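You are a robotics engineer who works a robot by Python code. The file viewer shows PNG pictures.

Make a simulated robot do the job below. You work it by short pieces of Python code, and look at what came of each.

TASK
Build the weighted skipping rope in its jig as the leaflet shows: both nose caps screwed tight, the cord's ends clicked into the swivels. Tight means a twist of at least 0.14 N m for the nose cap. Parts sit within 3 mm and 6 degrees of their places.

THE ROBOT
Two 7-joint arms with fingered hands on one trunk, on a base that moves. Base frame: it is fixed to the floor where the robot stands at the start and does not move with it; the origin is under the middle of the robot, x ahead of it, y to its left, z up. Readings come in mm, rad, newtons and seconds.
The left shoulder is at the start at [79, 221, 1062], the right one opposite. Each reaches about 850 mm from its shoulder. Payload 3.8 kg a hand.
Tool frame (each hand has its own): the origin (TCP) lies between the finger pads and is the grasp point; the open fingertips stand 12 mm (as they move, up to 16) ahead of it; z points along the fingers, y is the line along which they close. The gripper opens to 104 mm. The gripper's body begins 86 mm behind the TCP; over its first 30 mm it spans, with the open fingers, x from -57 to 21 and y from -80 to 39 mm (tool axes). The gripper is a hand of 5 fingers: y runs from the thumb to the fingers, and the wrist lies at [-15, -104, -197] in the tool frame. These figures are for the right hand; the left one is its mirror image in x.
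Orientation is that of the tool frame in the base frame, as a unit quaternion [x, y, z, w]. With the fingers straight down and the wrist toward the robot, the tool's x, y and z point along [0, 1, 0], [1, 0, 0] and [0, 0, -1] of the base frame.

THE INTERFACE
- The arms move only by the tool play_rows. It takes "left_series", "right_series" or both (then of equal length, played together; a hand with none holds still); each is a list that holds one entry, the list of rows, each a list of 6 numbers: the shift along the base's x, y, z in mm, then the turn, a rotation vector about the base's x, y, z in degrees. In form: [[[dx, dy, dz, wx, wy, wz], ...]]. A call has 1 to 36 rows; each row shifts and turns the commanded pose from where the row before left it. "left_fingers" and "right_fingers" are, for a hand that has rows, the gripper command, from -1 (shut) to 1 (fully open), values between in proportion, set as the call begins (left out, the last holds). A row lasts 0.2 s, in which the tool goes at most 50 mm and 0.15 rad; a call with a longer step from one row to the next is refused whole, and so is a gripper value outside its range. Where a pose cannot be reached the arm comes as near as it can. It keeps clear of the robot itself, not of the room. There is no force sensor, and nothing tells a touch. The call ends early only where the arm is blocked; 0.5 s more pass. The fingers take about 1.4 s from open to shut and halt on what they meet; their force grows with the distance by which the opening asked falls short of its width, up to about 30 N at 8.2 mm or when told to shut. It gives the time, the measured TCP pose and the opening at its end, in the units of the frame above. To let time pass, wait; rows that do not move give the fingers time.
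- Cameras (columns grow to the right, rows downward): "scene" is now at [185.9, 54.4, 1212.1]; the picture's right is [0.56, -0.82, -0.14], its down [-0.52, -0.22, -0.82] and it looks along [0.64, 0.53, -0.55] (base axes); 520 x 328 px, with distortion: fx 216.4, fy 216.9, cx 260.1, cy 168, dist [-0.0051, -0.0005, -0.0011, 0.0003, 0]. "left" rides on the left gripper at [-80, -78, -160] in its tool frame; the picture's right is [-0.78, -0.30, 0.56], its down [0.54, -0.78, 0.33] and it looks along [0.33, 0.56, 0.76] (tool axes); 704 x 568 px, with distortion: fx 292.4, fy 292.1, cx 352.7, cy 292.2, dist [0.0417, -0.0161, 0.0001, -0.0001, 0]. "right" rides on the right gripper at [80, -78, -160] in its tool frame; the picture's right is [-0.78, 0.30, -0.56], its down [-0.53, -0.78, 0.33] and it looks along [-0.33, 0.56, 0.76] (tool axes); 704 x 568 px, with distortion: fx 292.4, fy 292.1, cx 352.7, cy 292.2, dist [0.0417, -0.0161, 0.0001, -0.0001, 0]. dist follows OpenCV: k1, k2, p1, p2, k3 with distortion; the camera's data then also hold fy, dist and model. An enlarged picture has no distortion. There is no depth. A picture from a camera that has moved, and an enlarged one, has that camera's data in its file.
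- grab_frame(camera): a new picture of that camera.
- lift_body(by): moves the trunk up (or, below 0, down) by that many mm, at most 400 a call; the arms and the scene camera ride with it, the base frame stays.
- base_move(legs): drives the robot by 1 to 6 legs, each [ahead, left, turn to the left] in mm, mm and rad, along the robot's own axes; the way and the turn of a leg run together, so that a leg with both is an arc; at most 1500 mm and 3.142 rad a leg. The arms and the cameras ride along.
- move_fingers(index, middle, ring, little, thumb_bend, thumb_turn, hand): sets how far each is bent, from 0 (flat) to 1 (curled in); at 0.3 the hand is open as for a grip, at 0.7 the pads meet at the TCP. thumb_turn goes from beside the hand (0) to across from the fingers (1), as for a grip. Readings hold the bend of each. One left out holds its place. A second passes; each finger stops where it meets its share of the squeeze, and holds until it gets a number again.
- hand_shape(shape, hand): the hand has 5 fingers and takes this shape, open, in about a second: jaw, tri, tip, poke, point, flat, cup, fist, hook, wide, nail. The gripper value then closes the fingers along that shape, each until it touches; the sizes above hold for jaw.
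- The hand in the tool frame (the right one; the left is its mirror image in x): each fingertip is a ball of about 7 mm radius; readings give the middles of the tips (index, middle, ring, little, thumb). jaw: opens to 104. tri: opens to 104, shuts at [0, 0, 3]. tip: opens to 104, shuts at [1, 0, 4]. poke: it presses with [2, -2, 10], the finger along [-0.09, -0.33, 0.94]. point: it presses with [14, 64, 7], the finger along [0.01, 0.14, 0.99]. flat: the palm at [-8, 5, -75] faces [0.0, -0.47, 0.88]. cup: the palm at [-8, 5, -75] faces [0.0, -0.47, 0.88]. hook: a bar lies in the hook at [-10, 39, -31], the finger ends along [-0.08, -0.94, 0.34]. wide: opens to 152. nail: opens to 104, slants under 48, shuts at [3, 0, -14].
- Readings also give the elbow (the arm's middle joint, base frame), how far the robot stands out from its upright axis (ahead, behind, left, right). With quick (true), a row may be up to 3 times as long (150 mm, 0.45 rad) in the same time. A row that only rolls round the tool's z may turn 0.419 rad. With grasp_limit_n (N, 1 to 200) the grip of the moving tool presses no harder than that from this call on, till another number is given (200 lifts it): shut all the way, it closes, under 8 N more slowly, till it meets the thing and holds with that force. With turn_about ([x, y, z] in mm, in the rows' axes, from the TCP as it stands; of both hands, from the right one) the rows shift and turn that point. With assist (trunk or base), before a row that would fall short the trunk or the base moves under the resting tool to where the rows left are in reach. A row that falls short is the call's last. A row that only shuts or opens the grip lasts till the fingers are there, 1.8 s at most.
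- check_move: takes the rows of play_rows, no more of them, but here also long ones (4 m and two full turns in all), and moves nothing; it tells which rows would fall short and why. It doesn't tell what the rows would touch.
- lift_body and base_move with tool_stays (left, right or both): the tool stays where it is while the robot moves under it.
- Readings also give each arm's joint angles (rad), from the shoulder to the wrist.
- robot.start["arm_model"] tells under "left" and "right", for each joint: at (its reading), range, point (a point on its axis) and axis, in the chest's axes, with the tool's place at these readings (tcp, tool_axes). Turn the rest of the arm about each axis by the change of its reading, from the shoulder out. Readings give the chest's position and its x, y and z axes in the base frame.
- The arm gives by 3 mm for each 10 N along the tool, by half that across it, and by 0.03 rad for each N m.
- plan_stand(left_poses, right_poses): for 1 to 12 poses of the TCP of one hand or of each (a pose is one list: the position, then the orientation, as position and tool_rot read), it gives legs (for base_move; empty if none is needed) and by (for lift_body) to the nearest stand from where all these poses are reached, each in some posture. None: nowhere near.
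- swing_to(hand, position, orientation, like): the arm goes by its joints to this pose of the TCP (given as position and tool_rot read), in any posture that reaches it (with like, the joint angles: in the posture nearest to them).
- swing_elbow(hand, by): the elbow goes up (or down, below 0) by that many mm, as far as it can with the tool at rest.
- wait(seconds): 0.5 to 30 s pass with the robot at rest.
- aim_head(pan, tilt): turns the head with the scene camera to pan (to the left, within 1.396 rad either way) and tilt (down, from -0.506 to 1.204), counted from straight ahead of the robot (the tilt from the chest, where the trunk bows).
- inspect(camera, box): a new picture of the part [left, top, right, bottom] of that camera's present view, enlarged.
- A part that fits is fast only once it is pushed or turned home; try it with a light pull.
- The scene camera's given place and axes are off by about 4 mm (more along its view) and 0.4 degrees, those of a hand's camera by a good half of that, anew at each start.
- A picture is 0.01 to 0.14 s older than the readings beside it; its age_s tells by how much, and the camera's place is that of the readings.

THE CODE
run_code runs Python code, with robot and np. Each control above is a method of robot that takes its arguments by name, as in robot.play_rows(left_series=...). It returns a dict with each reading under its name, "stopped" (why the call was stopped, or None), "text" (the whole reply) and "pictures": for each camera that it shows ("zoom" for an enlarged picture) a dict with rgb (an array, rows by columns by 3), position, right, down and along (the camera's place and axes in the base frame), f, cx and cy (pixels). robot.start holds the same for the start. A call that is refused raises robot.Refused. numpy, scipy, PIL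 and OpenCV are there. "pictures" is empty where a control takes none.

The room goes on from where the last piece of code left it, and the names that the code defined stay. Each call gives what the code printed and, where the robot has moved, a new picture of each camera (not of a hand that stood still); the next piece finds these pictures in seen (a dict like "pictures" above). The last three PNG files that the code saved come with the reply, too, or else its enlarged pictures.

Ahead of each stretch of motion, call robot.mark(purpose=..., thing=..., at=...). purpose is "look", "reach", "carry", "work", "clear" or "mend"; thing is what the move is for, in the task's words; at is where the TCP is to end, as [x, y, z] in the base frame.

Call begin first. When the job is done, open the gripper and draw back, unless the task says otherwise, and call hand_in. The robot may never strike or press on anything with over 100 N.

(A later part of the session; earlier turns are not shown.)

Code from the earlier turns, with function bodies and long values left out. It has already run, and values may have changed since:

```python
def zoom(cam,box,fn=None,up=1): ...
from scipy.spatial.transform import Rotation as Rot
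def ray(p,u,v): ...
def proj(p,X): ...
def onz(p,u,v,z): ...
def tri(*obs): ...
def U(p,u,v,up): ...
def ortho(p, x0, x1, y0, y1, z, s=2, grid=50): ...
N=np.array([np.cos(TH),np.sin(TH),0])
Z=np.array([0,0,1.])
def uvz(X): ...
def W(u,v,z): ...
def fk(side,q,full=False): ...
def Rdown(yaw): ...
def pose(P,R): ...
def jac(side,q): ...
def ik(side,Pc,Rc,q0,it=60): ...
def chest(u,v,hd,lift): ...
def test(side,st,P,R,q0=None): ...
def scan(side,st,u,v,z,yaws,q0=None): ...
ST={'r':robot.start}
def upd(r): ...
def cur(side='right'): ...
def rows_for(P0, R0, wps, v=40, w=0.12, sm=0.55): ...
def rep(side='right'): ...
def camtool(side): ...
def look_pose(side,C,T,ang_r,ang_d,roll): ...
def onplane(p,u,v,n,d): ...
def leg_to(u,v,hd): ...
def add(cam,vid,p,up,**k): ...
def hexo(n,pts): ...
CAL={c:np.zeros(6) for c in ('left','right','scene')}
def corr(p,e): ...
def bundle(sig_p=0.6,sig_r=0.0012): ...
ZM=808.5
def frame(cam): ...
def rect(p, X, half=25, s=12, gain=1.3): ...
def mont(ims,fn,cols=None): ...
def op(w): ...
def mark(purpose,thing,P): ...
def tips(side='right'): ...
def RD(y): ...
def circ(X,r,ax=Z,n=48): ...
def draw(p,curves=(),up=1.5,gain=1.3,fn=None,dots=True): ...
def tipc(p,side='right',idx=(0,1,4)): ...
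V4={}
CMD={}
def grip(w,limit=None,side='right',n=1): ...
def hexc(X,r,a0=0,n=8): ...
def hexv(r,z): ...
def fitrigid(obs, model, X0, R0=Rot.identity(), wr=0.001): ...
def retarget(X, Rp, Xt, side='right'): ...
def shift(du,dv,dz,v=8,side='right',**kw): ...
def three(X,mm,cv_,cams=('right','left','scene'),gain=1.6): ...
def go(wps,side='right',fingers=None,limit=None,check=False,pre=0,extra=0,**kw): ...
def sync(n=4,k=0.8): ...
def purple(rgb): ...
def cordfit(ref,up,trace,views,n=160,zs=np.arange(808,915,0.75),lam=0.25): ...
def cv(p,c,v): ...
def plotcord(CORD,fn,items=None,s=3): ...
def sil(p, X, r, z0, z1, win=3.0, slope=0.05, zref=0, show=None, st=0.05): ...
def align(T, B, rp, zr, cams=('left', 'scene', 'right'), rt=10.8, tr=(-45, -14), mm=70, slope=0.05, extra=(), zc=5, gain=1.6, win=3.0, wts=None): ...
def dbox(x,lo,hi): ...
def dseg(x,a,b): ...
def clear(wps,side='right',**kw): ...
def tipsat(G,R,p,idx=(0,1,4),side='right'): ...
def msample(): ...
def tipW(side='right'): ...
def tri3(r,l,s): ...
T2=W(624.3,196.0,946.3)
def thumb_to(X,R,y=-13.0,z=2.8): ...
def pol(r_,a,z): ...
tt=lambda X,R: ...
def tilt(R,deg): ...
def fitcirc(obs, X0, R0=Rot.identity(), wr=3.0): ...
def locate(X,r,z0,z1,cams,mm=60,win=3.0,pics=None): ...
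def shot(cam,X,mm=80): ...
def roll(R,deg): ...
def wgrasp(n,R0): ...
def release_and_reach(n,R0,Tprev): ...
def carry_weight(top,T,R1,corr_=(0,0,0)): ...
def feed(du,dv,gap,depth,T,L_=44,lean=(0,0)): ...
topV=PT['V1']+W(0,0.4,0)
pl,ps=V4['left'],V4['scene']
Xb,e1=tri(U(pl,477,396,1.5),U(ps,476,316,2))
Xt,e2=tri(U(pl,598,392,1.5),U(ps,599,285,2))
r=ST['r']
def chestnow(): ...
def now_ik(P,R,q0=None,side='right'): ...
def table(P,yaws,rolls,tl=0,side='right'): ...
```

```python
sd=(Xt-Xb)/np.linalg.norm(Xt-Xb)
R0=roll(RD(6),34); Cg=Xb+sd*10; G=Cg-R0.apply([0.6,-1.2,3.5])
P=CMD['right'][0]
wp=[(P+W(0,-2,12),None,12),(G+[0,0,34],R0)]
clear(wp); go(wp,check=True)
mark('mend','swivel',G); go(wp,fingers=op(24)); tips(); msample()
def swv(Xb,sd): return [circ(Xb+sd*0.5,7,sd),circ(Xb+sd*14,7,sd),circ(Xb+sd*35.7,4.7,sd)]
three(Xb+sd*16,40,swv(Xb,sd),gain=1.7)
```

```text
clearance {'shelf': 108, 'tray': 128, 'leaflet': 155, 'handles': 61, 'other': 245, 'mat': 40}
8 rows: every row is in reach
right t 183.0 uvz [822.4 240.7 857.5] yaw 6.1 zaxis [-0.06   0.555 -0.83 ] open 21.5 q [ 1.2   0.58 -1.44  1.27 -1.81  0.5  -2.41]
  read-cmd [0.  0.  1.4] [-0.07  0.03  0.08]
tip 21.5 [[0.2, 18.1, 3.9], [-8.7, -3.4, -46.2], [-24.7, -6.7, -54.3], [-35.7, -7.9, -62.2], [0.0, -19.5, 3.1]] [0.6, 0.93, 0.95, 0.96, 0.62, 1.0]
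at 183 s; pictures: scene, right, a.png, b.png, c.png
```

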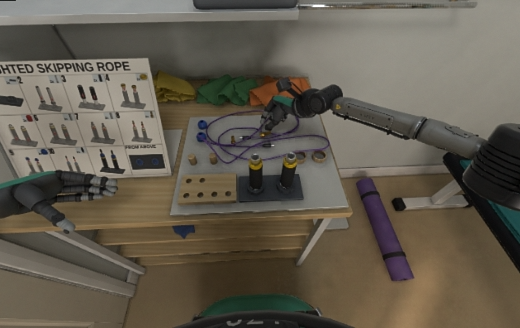

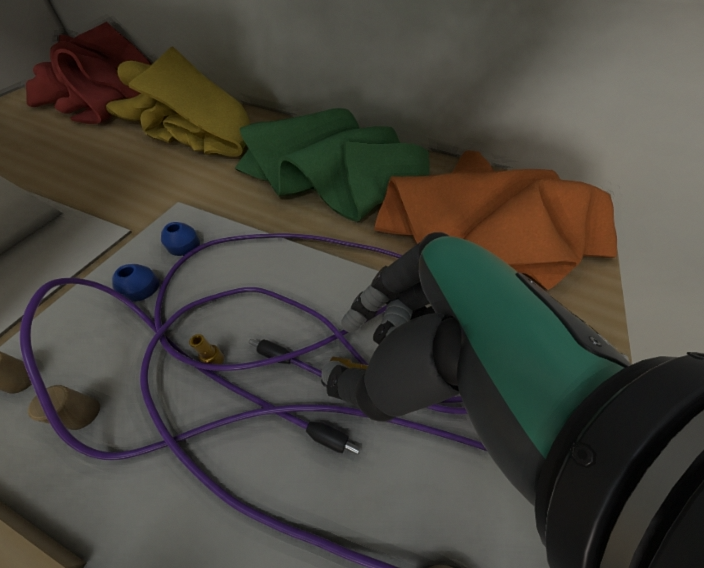

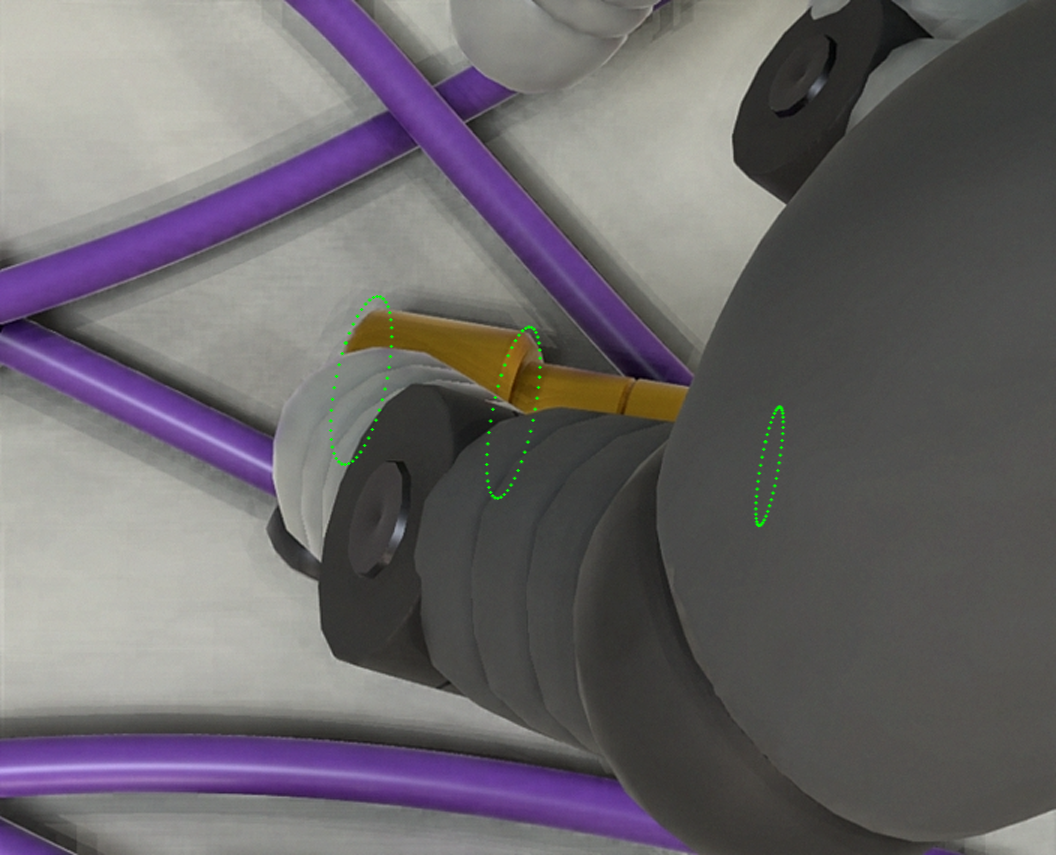

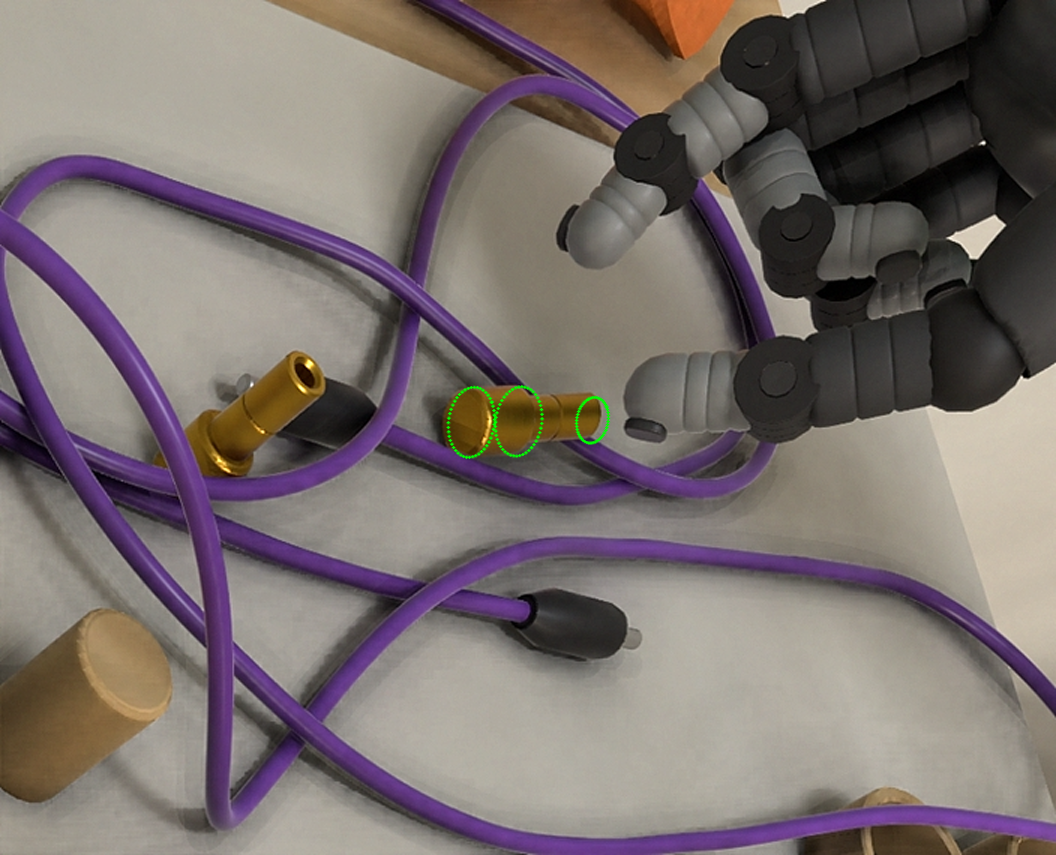

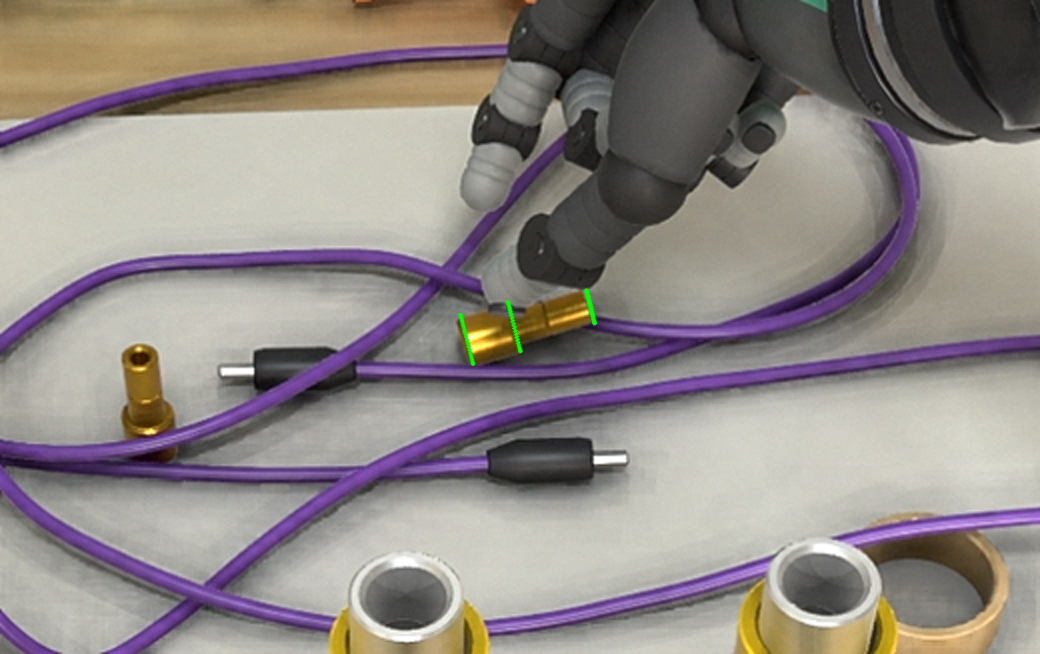

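```python
pr,pl,ps=V4['right'],V4['left'],V4['scene']
B1=cordfit(pr,1.5,[(312,0),(370,72),(450,152),(540,246),(600,308),(668,376)],[pl,ps],n=12,zs=np.arange(808,835,0.4))
print(np.round([uvz(x)-[0,0,ZM] for x in B1],1))
B2=cordfit(pl,1.5,[(395,438),(450,462),(500,481),(560,493),(610,490)],[ps,pr],n=8,zs=np.arange(808,830,0.4))
print(np.round([uvz(x)-[0,0,ZM] for x in B2],1))
B3=cordfit(pl,1.5,[(580,448),(620,470),(660,484),(700,487),(740,474)],[ps],n=8,zs=np.arange(808,830,0.4))
print(np.round([uvz(x)-[0,0,ZM] for x in B3],1))
print('grasp centre',uvz(Cg)-[0,0,ZM])
```

```text
[[849.5 271.3  11.9]
 [846.8 267.2  12.3]
 [844.9 263.2  11.9]
 [843.1 259.1  11.9]
 [841.4 255.   11.9]
 [839.8 251.1  11.5]
 [838.2 247.3  11.1]
 [836.  243.3  11.9]
 [834.5 239.6  11.5]
 [832.9 235.9  11.1]
 [831.3 232.2  11.1]
 [829.7 228.5  11.1]]
[[811.9 275.7   6.7]
 [811.3 266.4   6.3]
 [810.2 257.5   6.3]
 [810.7 246.5   5.1]
 [811.3 235.3   4.3]
 [812.9 223.1   3.5]
 [815.1 211.3   3.5]
 [818.8 198.6   3.5]]
[[825.2 210.2   6.3]
 [824.  202.8   5.9]
 [822.4 196.2   6.3]
 [821.9 188.2   6.3]
 [822.4 179.3   6.3]
 [822.9 171.6   7.5]
 [825.8 161.8   7.9]
 [830.9 151.    7.9]]
grasp centre [821.  242.9  11. ]
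at 183 s; pictures: none, as the robot has not moved
```

```python
sync(1,0.5)
G=Cg-R0.apply([0.3,-1.0,3.5])+[0,0,-0.5]
wp=[(G+W(-6,17.5,20),None,14),(G+W(-6.5,17.5,1),None,8),(G+W(-2,9,0),None,5),(G,None,5)]
mark('mend','swivel',G); go(wp,fingers=op(19.5),sm=0.4); tips(); msample()
X=Xb+sd*14
for c,fn in zip(('right','left','scene'),'abc'):
    p=shot(c,X,40); V4[c]=p; draw(p,swv(Xb,sd)+tipc(p,idx=(0,4)),1.5 if c!='scene' else 2,1.7,fn=fn+'.png')
```

```text
sync [0.  0.  0.7] [-0.04  0.01  0.04]
right t 185.1 uvz [820.9 240.3 822.7] yaw 6.1 zaxis [-0.06   0.555 -0.83 ] open 18.6 q [ 1.15  0.54 -1.44  1.18 -1.78  0.44 -2.49]
  read-cmd [-1.3 -0.6  1. ] [-0.04  0.01  0.04]
tip 18.6 [[-0.4, 16.7, 4.6], [-8.7, -3.4, -46.2], [-24.7, -6.7, -54.3], [-35.7, -7.9, -62.2], [-0.5, -17.7, 2.8]] [0.62, 0.93, 0.95, 0.96, 0.63, 1.0]
at 185 s; pictures: scene, right, a.png, b.png, c.png
```

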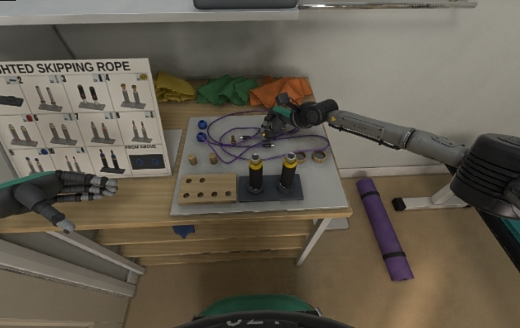

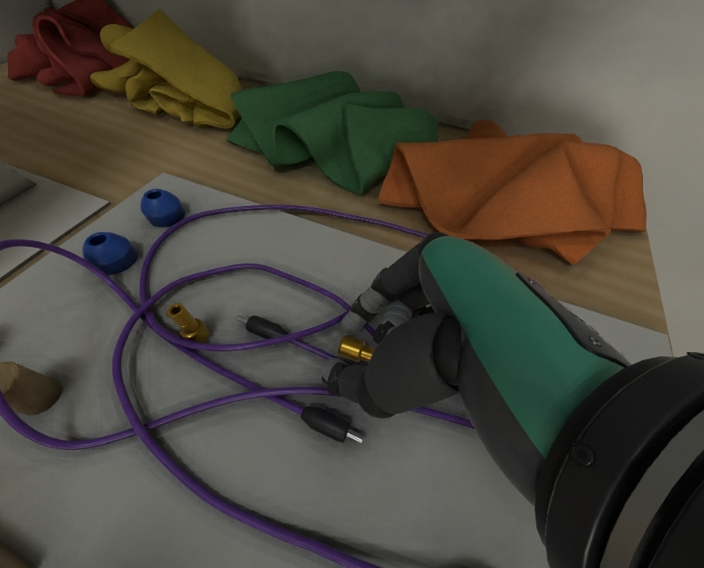

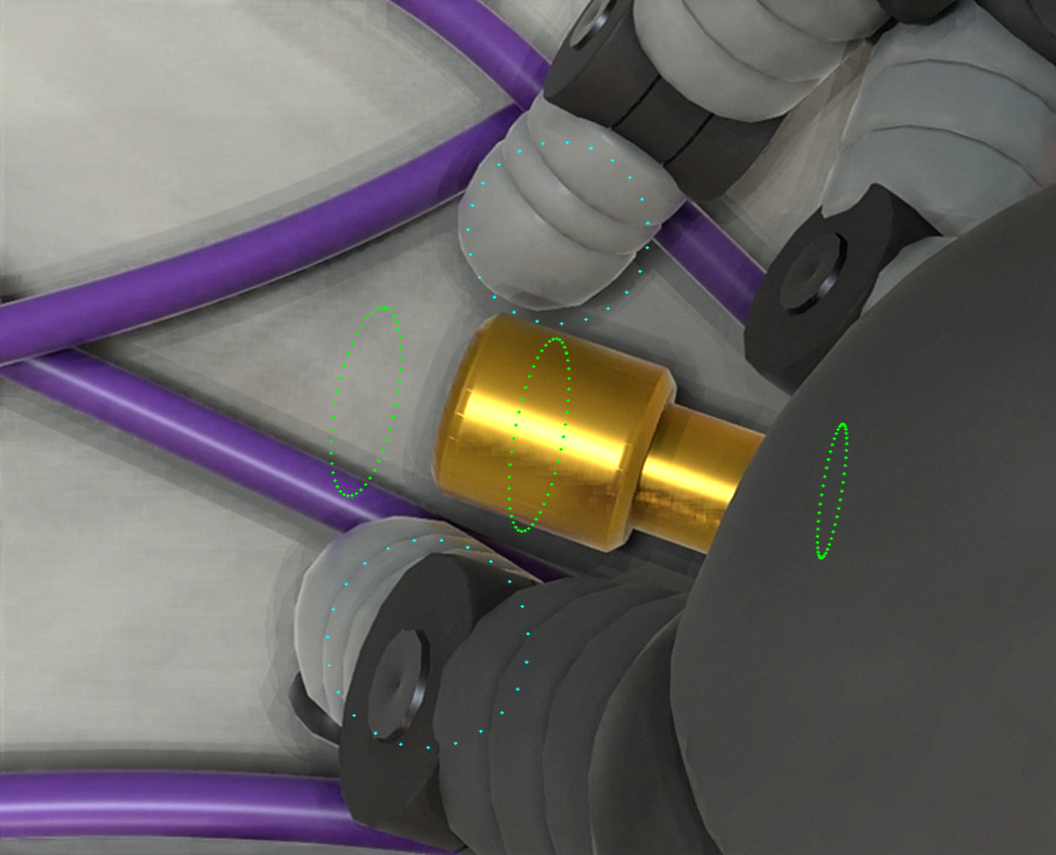

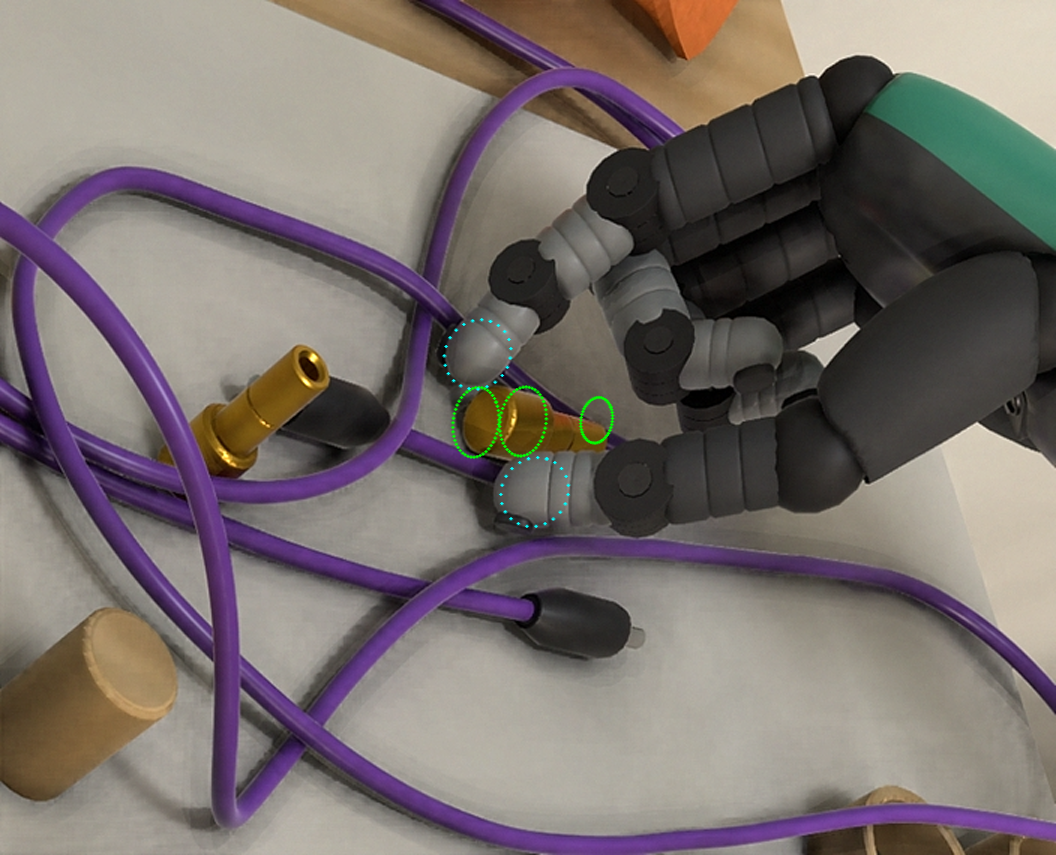

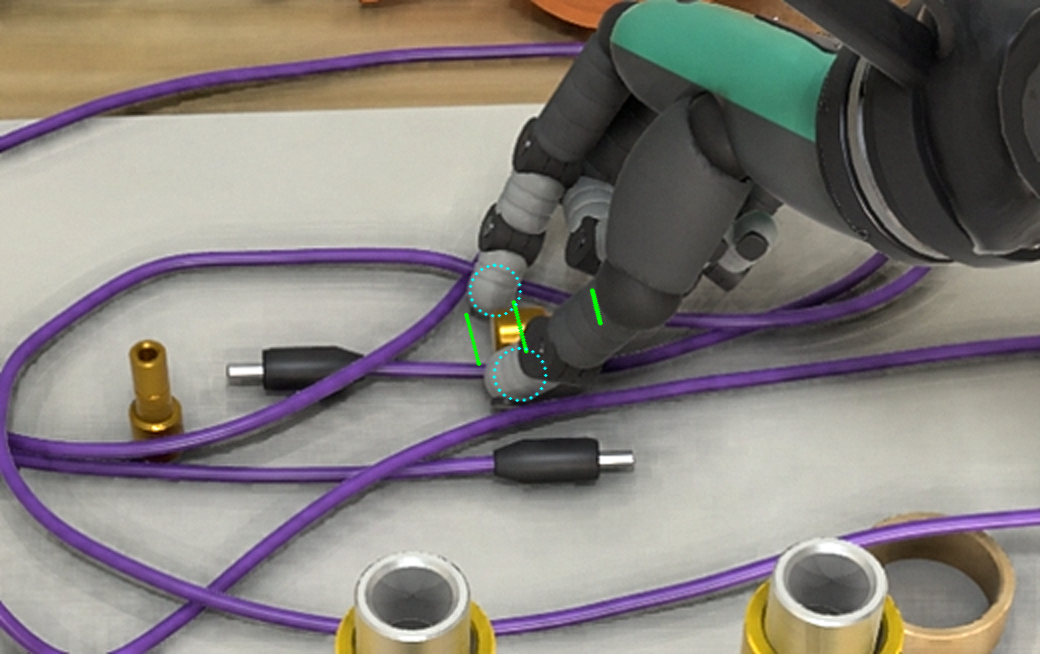

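```python
pr,pl,ps=V4['right'],V4['left'],V4['scene']
A_,e=tri(U(pr,471,402,1.5),U(pl,493,421,1.5)); print('end',uvz(A_)-[0,0,ZM],e)
B_=onz(*U(pr,639,458,1.5),A_[2]); print('shoulder',uvz(B_)-[0,0,ZM],np.linalg.norm(B_-A_))
C_=onz(*U(pr,735,493,1.5),A_[2]); print('stem',uvz(C_)-[0,0,ZM])
ti,e=tri(U(pr,548,226,1.5),U(pl,478,353,1.5),U(ps,495,290,2)); print('index',uvz(ti)-[0,0,ZM],e)
tt,e=tri(U(pr,402,625,1.5),U(pl,533,491,1.5),U(ps,513,375,2)); print('thumb',uvz(tt)-[0,0,ZM],e)
P,R=CMD['right']; print('tool',R.inv().apply(ti-P).round(1),R.inv().apply(tt-P).round(1))
sd=(B_-A_)/np.linalg.norm(B_-A_); Xb=A_-sd*0.8
for c,fn in zip(('right','left','scene'),'abc'):
    p=V4[c]; draw(p,[circ(Xb+sd*0.8,7,sd),circ(Xb+sd*13.5,7,sd),circ(Xb+sd*35.7,4.7,sd),(circ(ti,6.6,ti-p['position'],24),2),(circ(tt,7.6,tt-p['position'],24),2)],1.5 if c!='scene' else 2,1.7,fn=fn+'.png')
```

```text
end [822.5 245.1   8.8] [0.4, 0.4]
shoulder [823.9 232.    8.8] 13.095817240538432
stem [824.2 224.6   8.8]
index [838.2 245.2   9.8] [0.4, 0.1, 0.5]
thumb [804.  241.9  11.4] [0.6, 0.3, 0.4]
tool [ 0.3 16.4  4.3] [  1.4 -17.9   3.2]
at 185 s; pictures: a.png, b.png, c.png
```

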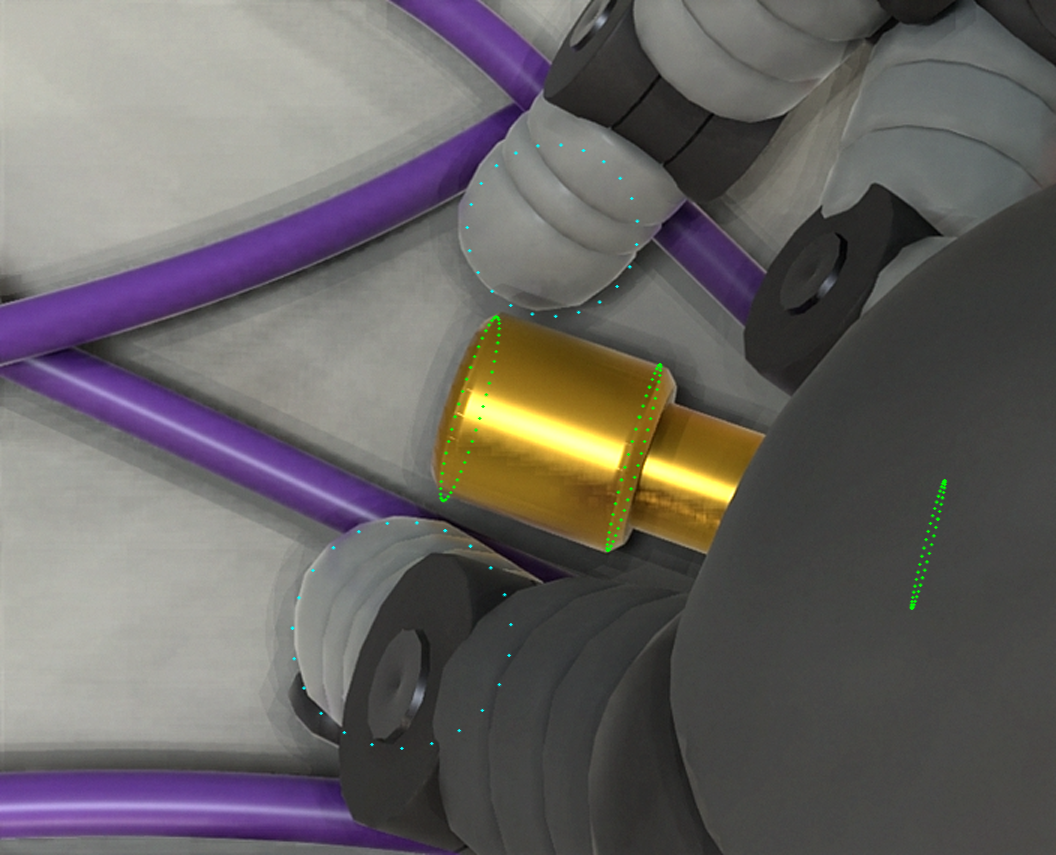

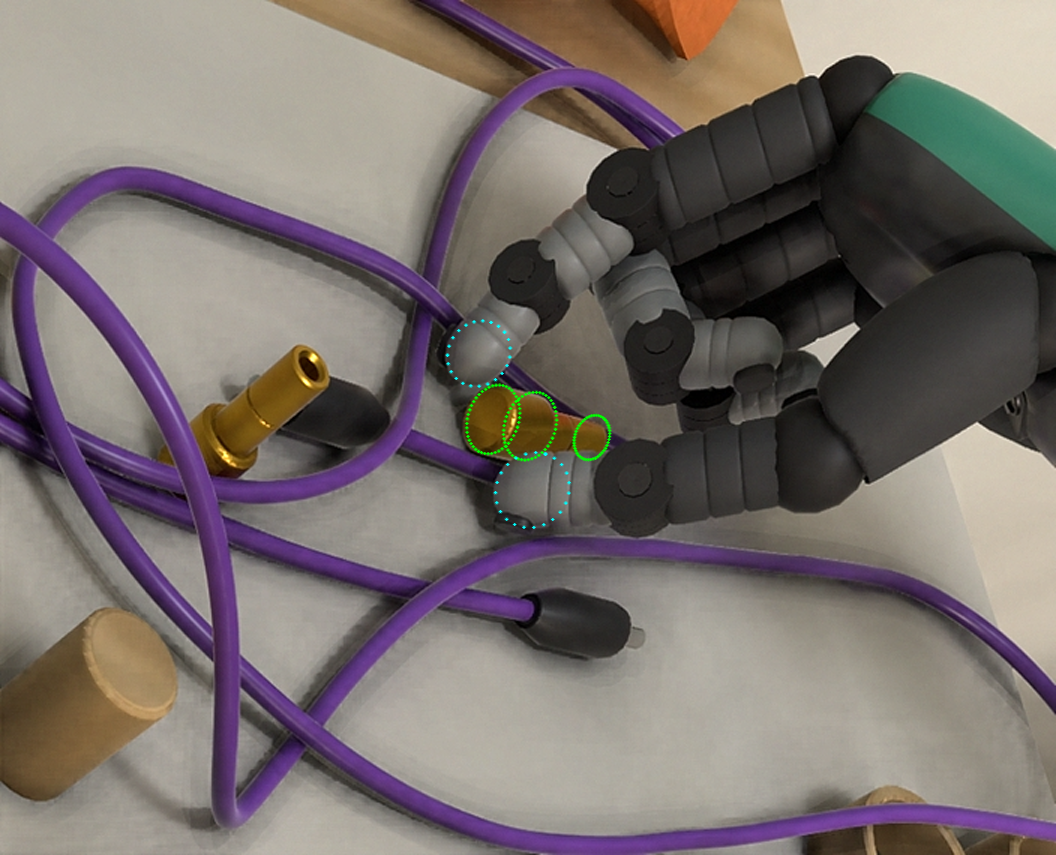

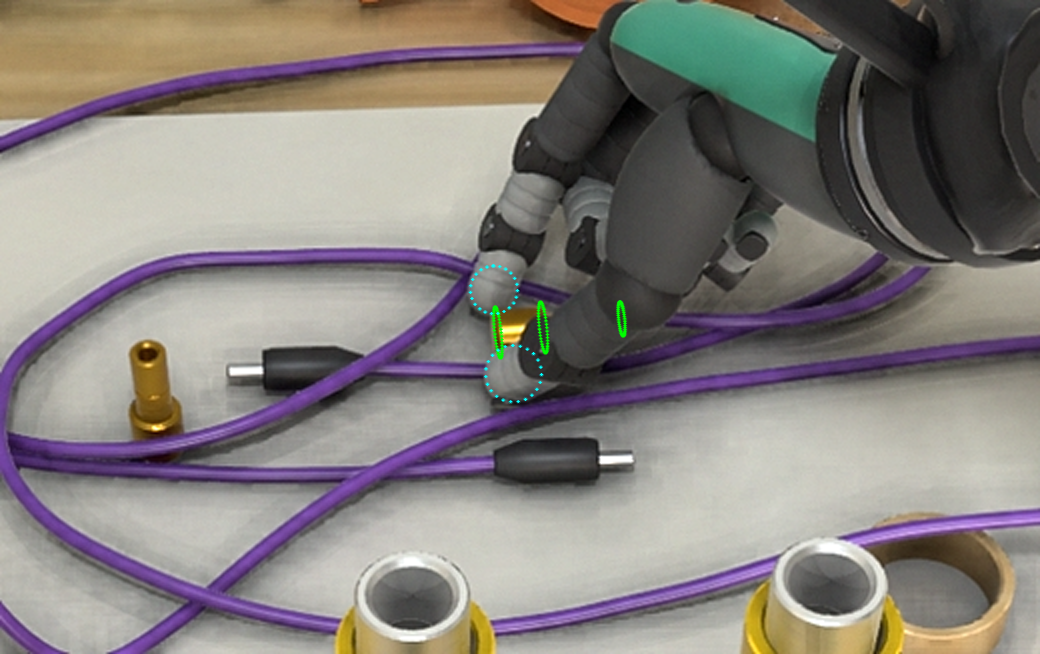

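```python
P=CMD['right'][0]; G=P+W(2.0,-7.4,-0.8)
mark('mend','swivel',G); go([(G,None,4)],sm=0.4)
grip(10,limit=6,n=3)
X=Xb+sd*12
for c,fn in zip(('right','left'),'ab'):
    p=shot(c,X,35); V4[c]=p; draw(p,[circ(Xb+sd*0.8,7,sd),circ(Xb+sd*13.5,7,sd),circ(Xb+sd*35.7,4.7,sd)],1.5,1.7,fn=fn+'.png')
```

```text
right t 186.3 uvz [824.8 233.8 820.9] yaw 6.0 zaxis [-0.061  0.554 -0.83 ] open 23.6 q [ 1.14  0.55 -1.44  1.17 -1.74  0.45 -2.54]
  read-cmd [ 0.7  0.4 -0. ] [-0.13  0.12 -0.09]
right t 187.8 uvz [823.3 233.4 820.7] yaw 5.9 zaxis [-0.059  0.555 -0.83 ] open 13.7 q [ 1.14  0.55 -1.44  1.18 -1.74  0.45 -2.53]
tip 13.7 [[0.4, 10.7, 2.7], [-8.0, -3.6, -54.1], [-25.0, -6.3, -61.7], [-35.6, -7.3, -67.2], [-0.5, -13.6, 2.2]] [0.67, 0.97, 0.99, 1.0, 0.64, 1.0]
at 188 s; pictures: scene, right, a.png, b.png
```

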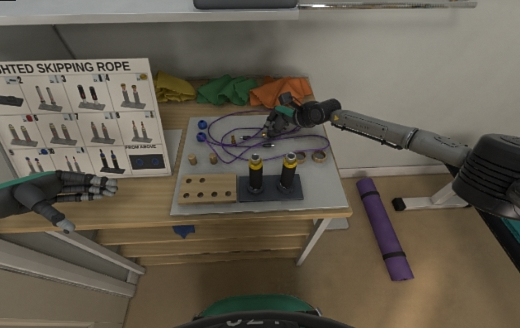

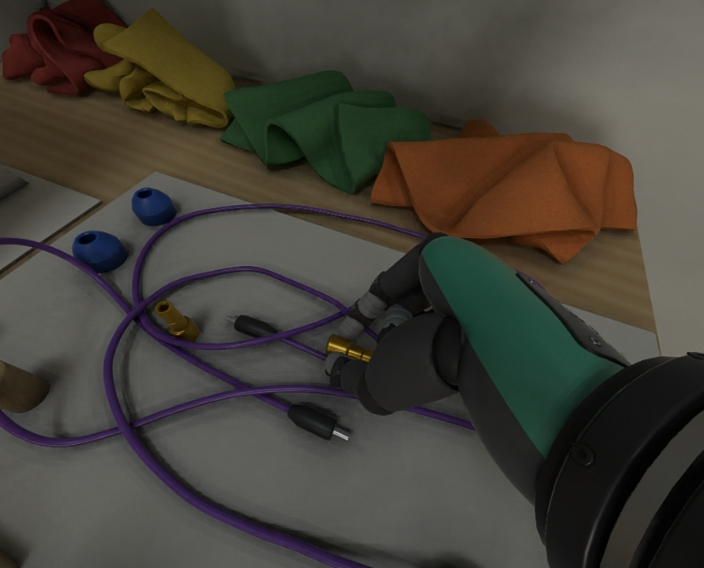

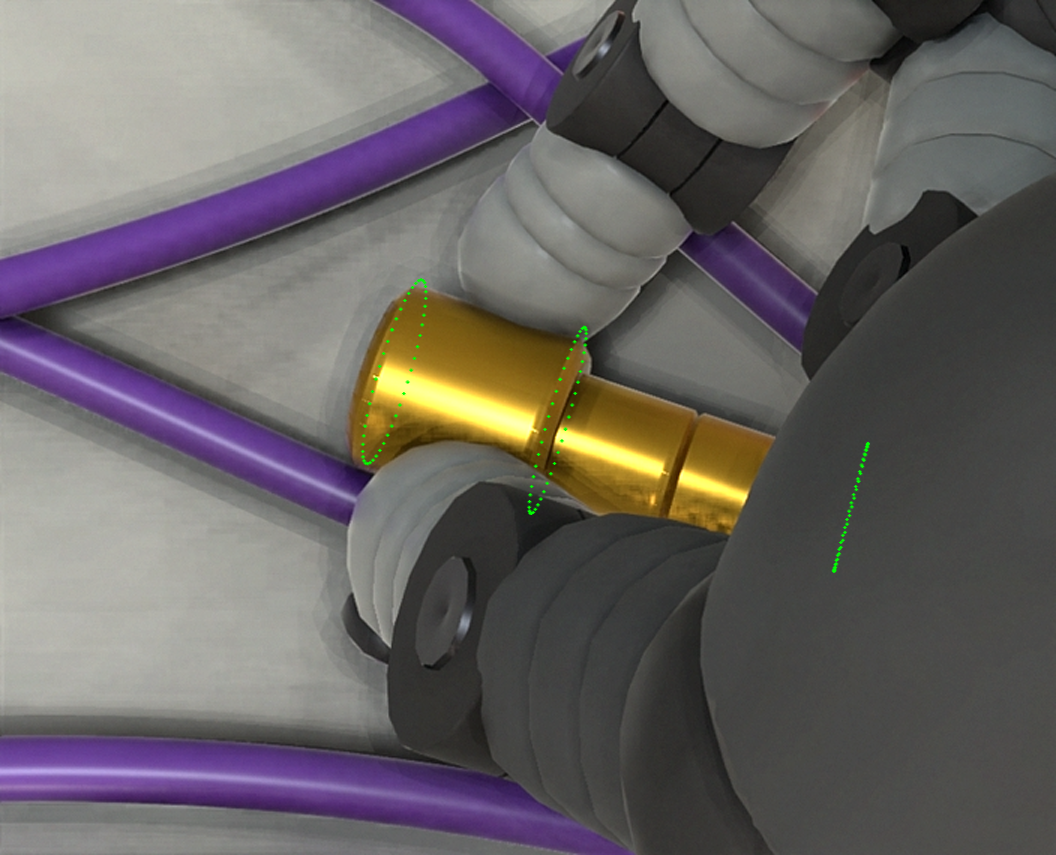

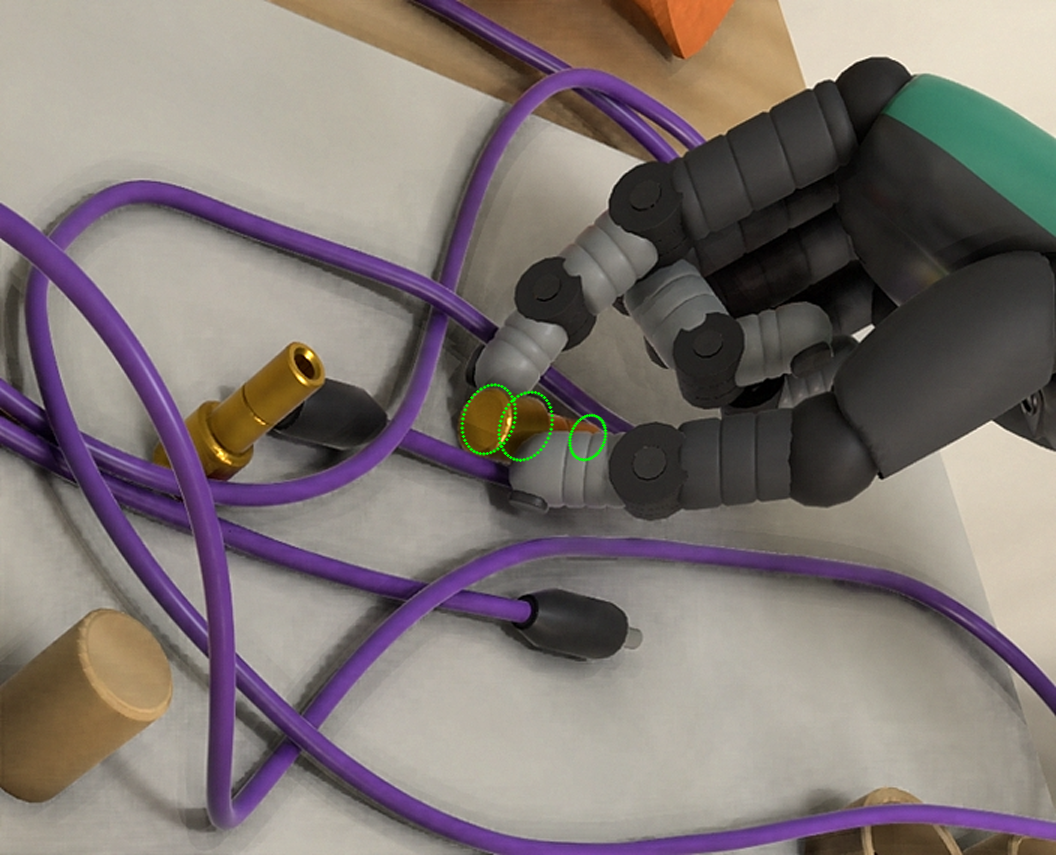

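```python
P,R=CMD['right']; Xb0=Xb-W(0.5,0,0); sd0=sd.copy()
oS=R.inv().apply(Xb0-P); dS=R.inv().apply(sd0)
mark('mend','swivel',P+[0,0,30]); go([(P+[0,0,30],None,8)]); tips()
def held():
    P,R=CMD['right']; return P+R.apply(oS),R.apply(dS)
def swv(Xb,sd): return [circ(Xb+sd*0.8,7,sd),circ(Xb+sd*13.5,7,sd),circ(Xb+sd*35.7,4.7,sd)]
Xh,sh=held(); three(Xh+sh*14,35,swv(Xh,sh),gain=1.7)
```

```text
right t 189.5 uvz [823.2 232.4 850.6] yaw 5.9 zaxis [-0.059  0.555 -0.83 ] open 9.2 q [ 1.19  0.59 -1.43  1.25 -1.78  0.49 -2.45]
  read-cmd [-1.  -1.1 -0.3] [-0.04  0.06 -0.11]
tip 9.2 [[0.8, 11.5, 4.0], [-8.1, -3.6, -52.8], [-25.9, -6.1, -60.2], [-36.2, -7.0, -65.9], [-0.1, -14.2, 2.6]] [0.65, 0.97, 0.98, 0.99, 0.65, 1.0]
at 189 s; pictures: scene, right, a.png, b.png, c.png
```

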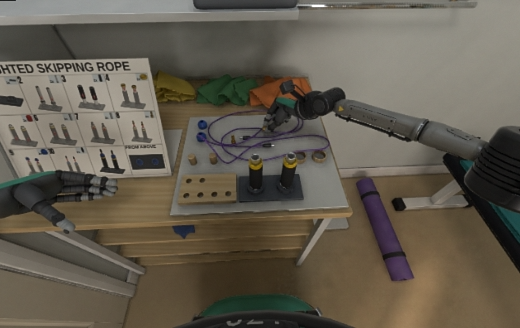

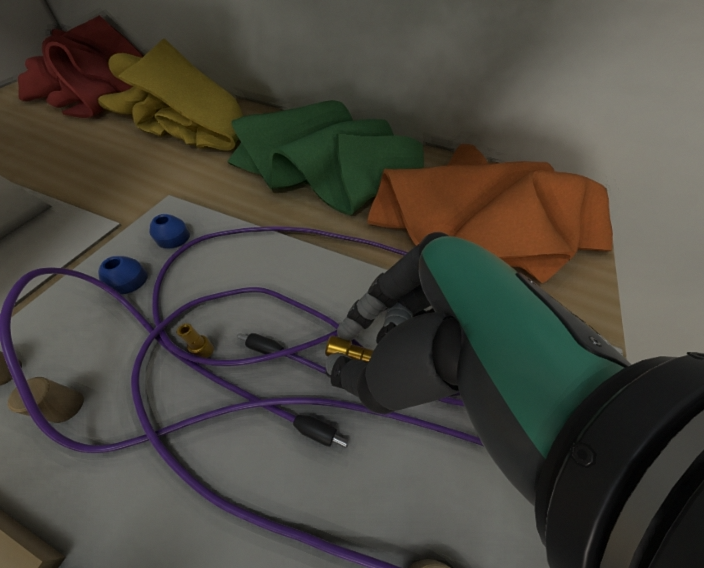

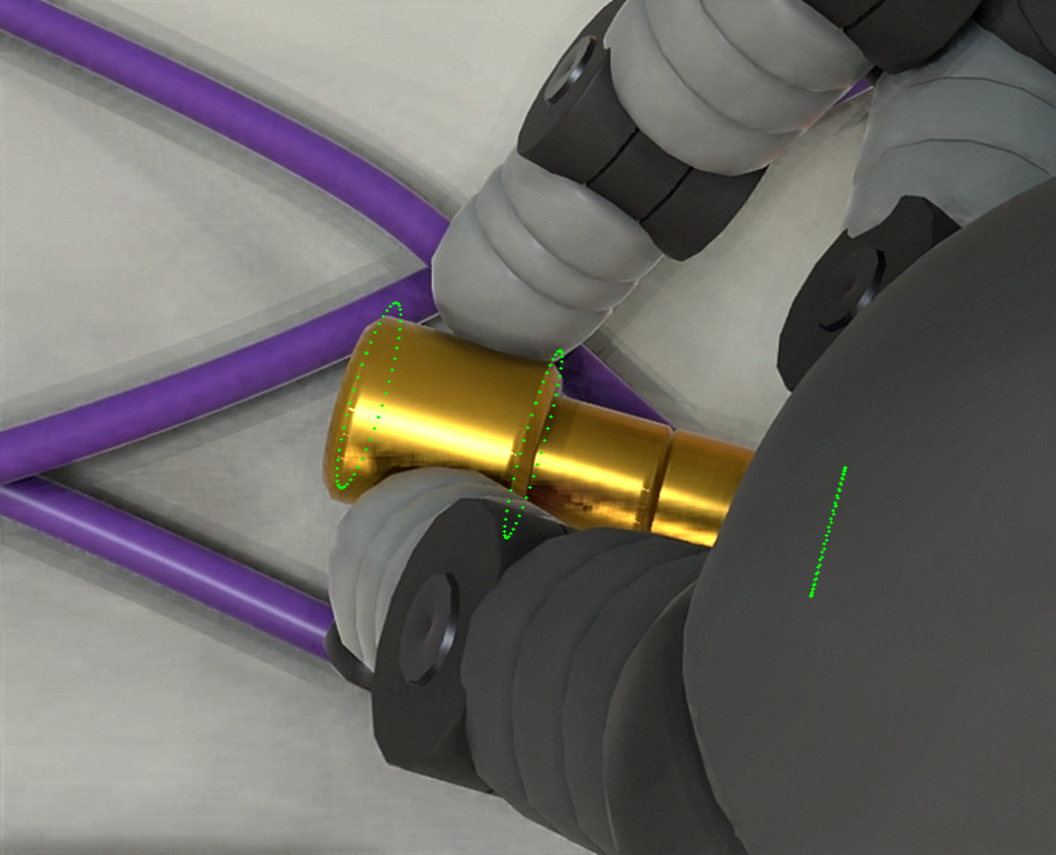

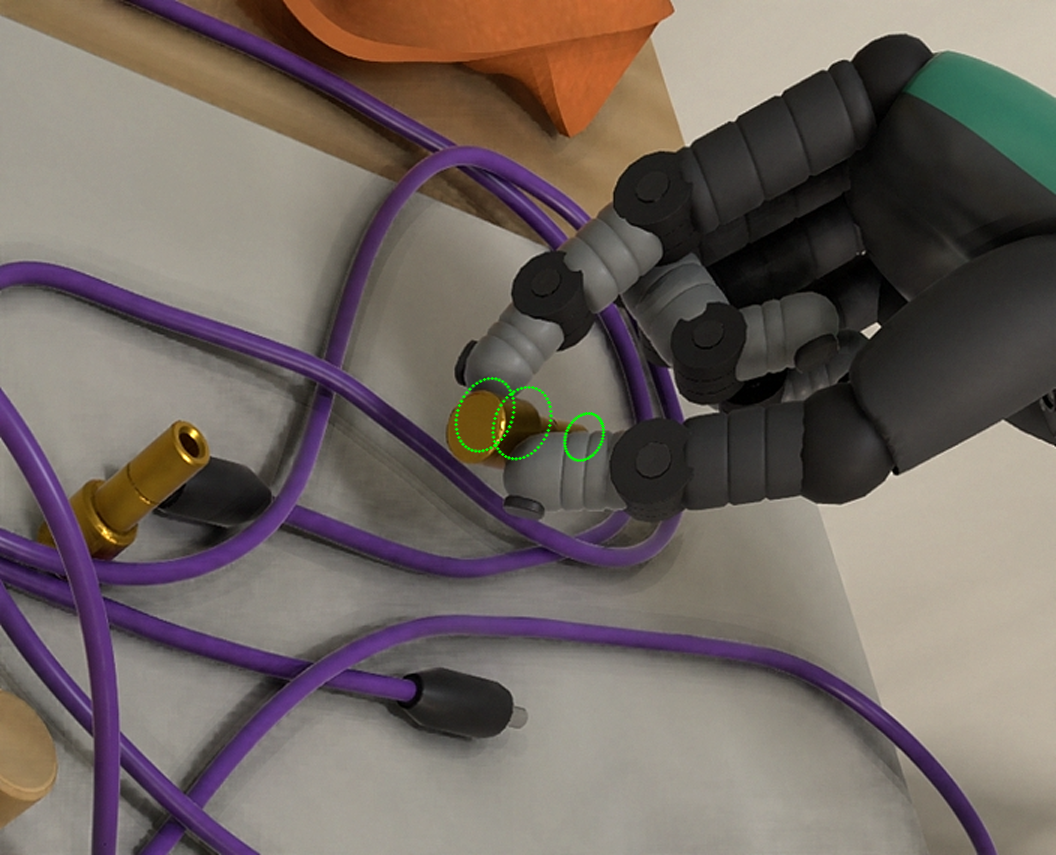

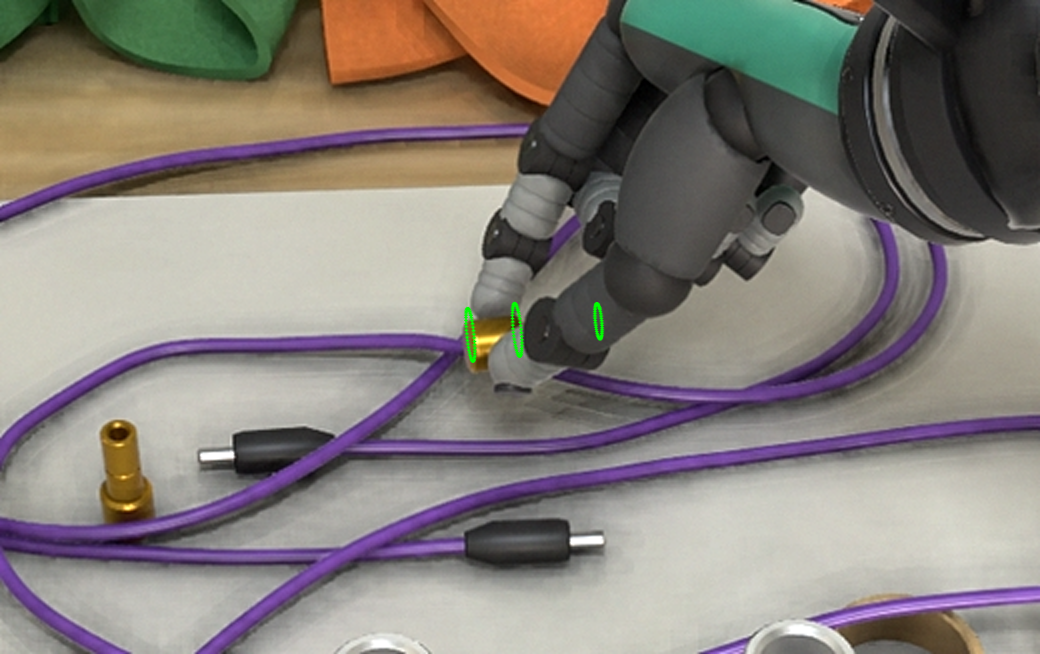

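```python
P,R=CMD['right']
dS=R.inv().apply(Rot.from_rotvec(-np.radians(2.5)*N).apply(sd0)); print('stem dir now',uvz(R.apply(dS)*100),dS.round(3))
oS=oS+R.inv().apply([0,0,-0.6])
def upright(d,yaw):
    rl=-np.degrees(np.arctan2(-d[0],-d[2])); R1=roll(RD(yaw),rl)
    w=R1.apply(d); ax=np.cross(w,Z); return Rot.from_rotvec(ax/max(np.linalg.norm(ax),1e-9)*np.arcsin(np.linalg.norm(ax)))*R1,rl
R1,rl=upright(dS,22); print(rl,R1.apply(dS).round(3))
H=T2+[0,0,4.5]-R1.apply(oS)
Rm=roll(RD(12),-8)
wp=[(P+W(-15,0,55),roll(RD(7),22)),(W(735,215,975),Rm),(H+W(22,2,24),R1),(H+[0,0,9],R1,20),(H,None,8)]
TOPZ=[947,947]
clear(wp,w=0.135); go(wp,check=True,w=0.135)
```

```text
stem dir now [ 10.8 -99.3   4.3] [-0.804  0.003 -0.594]
-53.543470986929144 [ 0. -0.  1.]
clearance {'shelf': 90, 'tray': 115, 'leaflet': 256, 'handles': 17, 'other': 209, 'mat': 41}
16 rows: every row is in reach
at 189 s; pictures: scene
```

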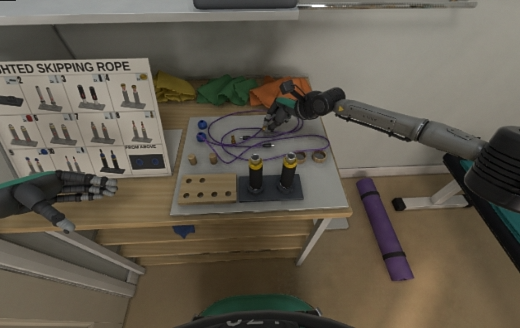

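```python
mark('carry','swivel',H-[0,0,8]); go(wp,w=0.135); tips(); msample()
Xh,sh=held(); three(T2+[0,0,12],42,swv(Xh,sh)+[(circ(T2,11),1)],gain=1.6)
```

```text
right t 193.2 uvz [622.6 199.8 963.9] yaw 21.9 zaxis [ 0.301 -0.746 -0.594] open 10.6 q [ 1.93  0.22 -2.13  2.15 -2.36  1.81 -1.87]
  read-cmd [-1.2  0.   0.4] [ 0.04 -0.05 -0.15]
tip 10.6 [[1.3, 12.2, 3.5], [-8.6, -3.1, -47.4], [-24.6, -6.7, -55.6], [-35.9, -7.6, -61.5], [0.8, -12.7, 2.7]] [0.65, 0.93, 0.95, 0.96, 0.66, 1.0]
at 193 s; pictures: scene, right, a.png, b.png, c.png
```

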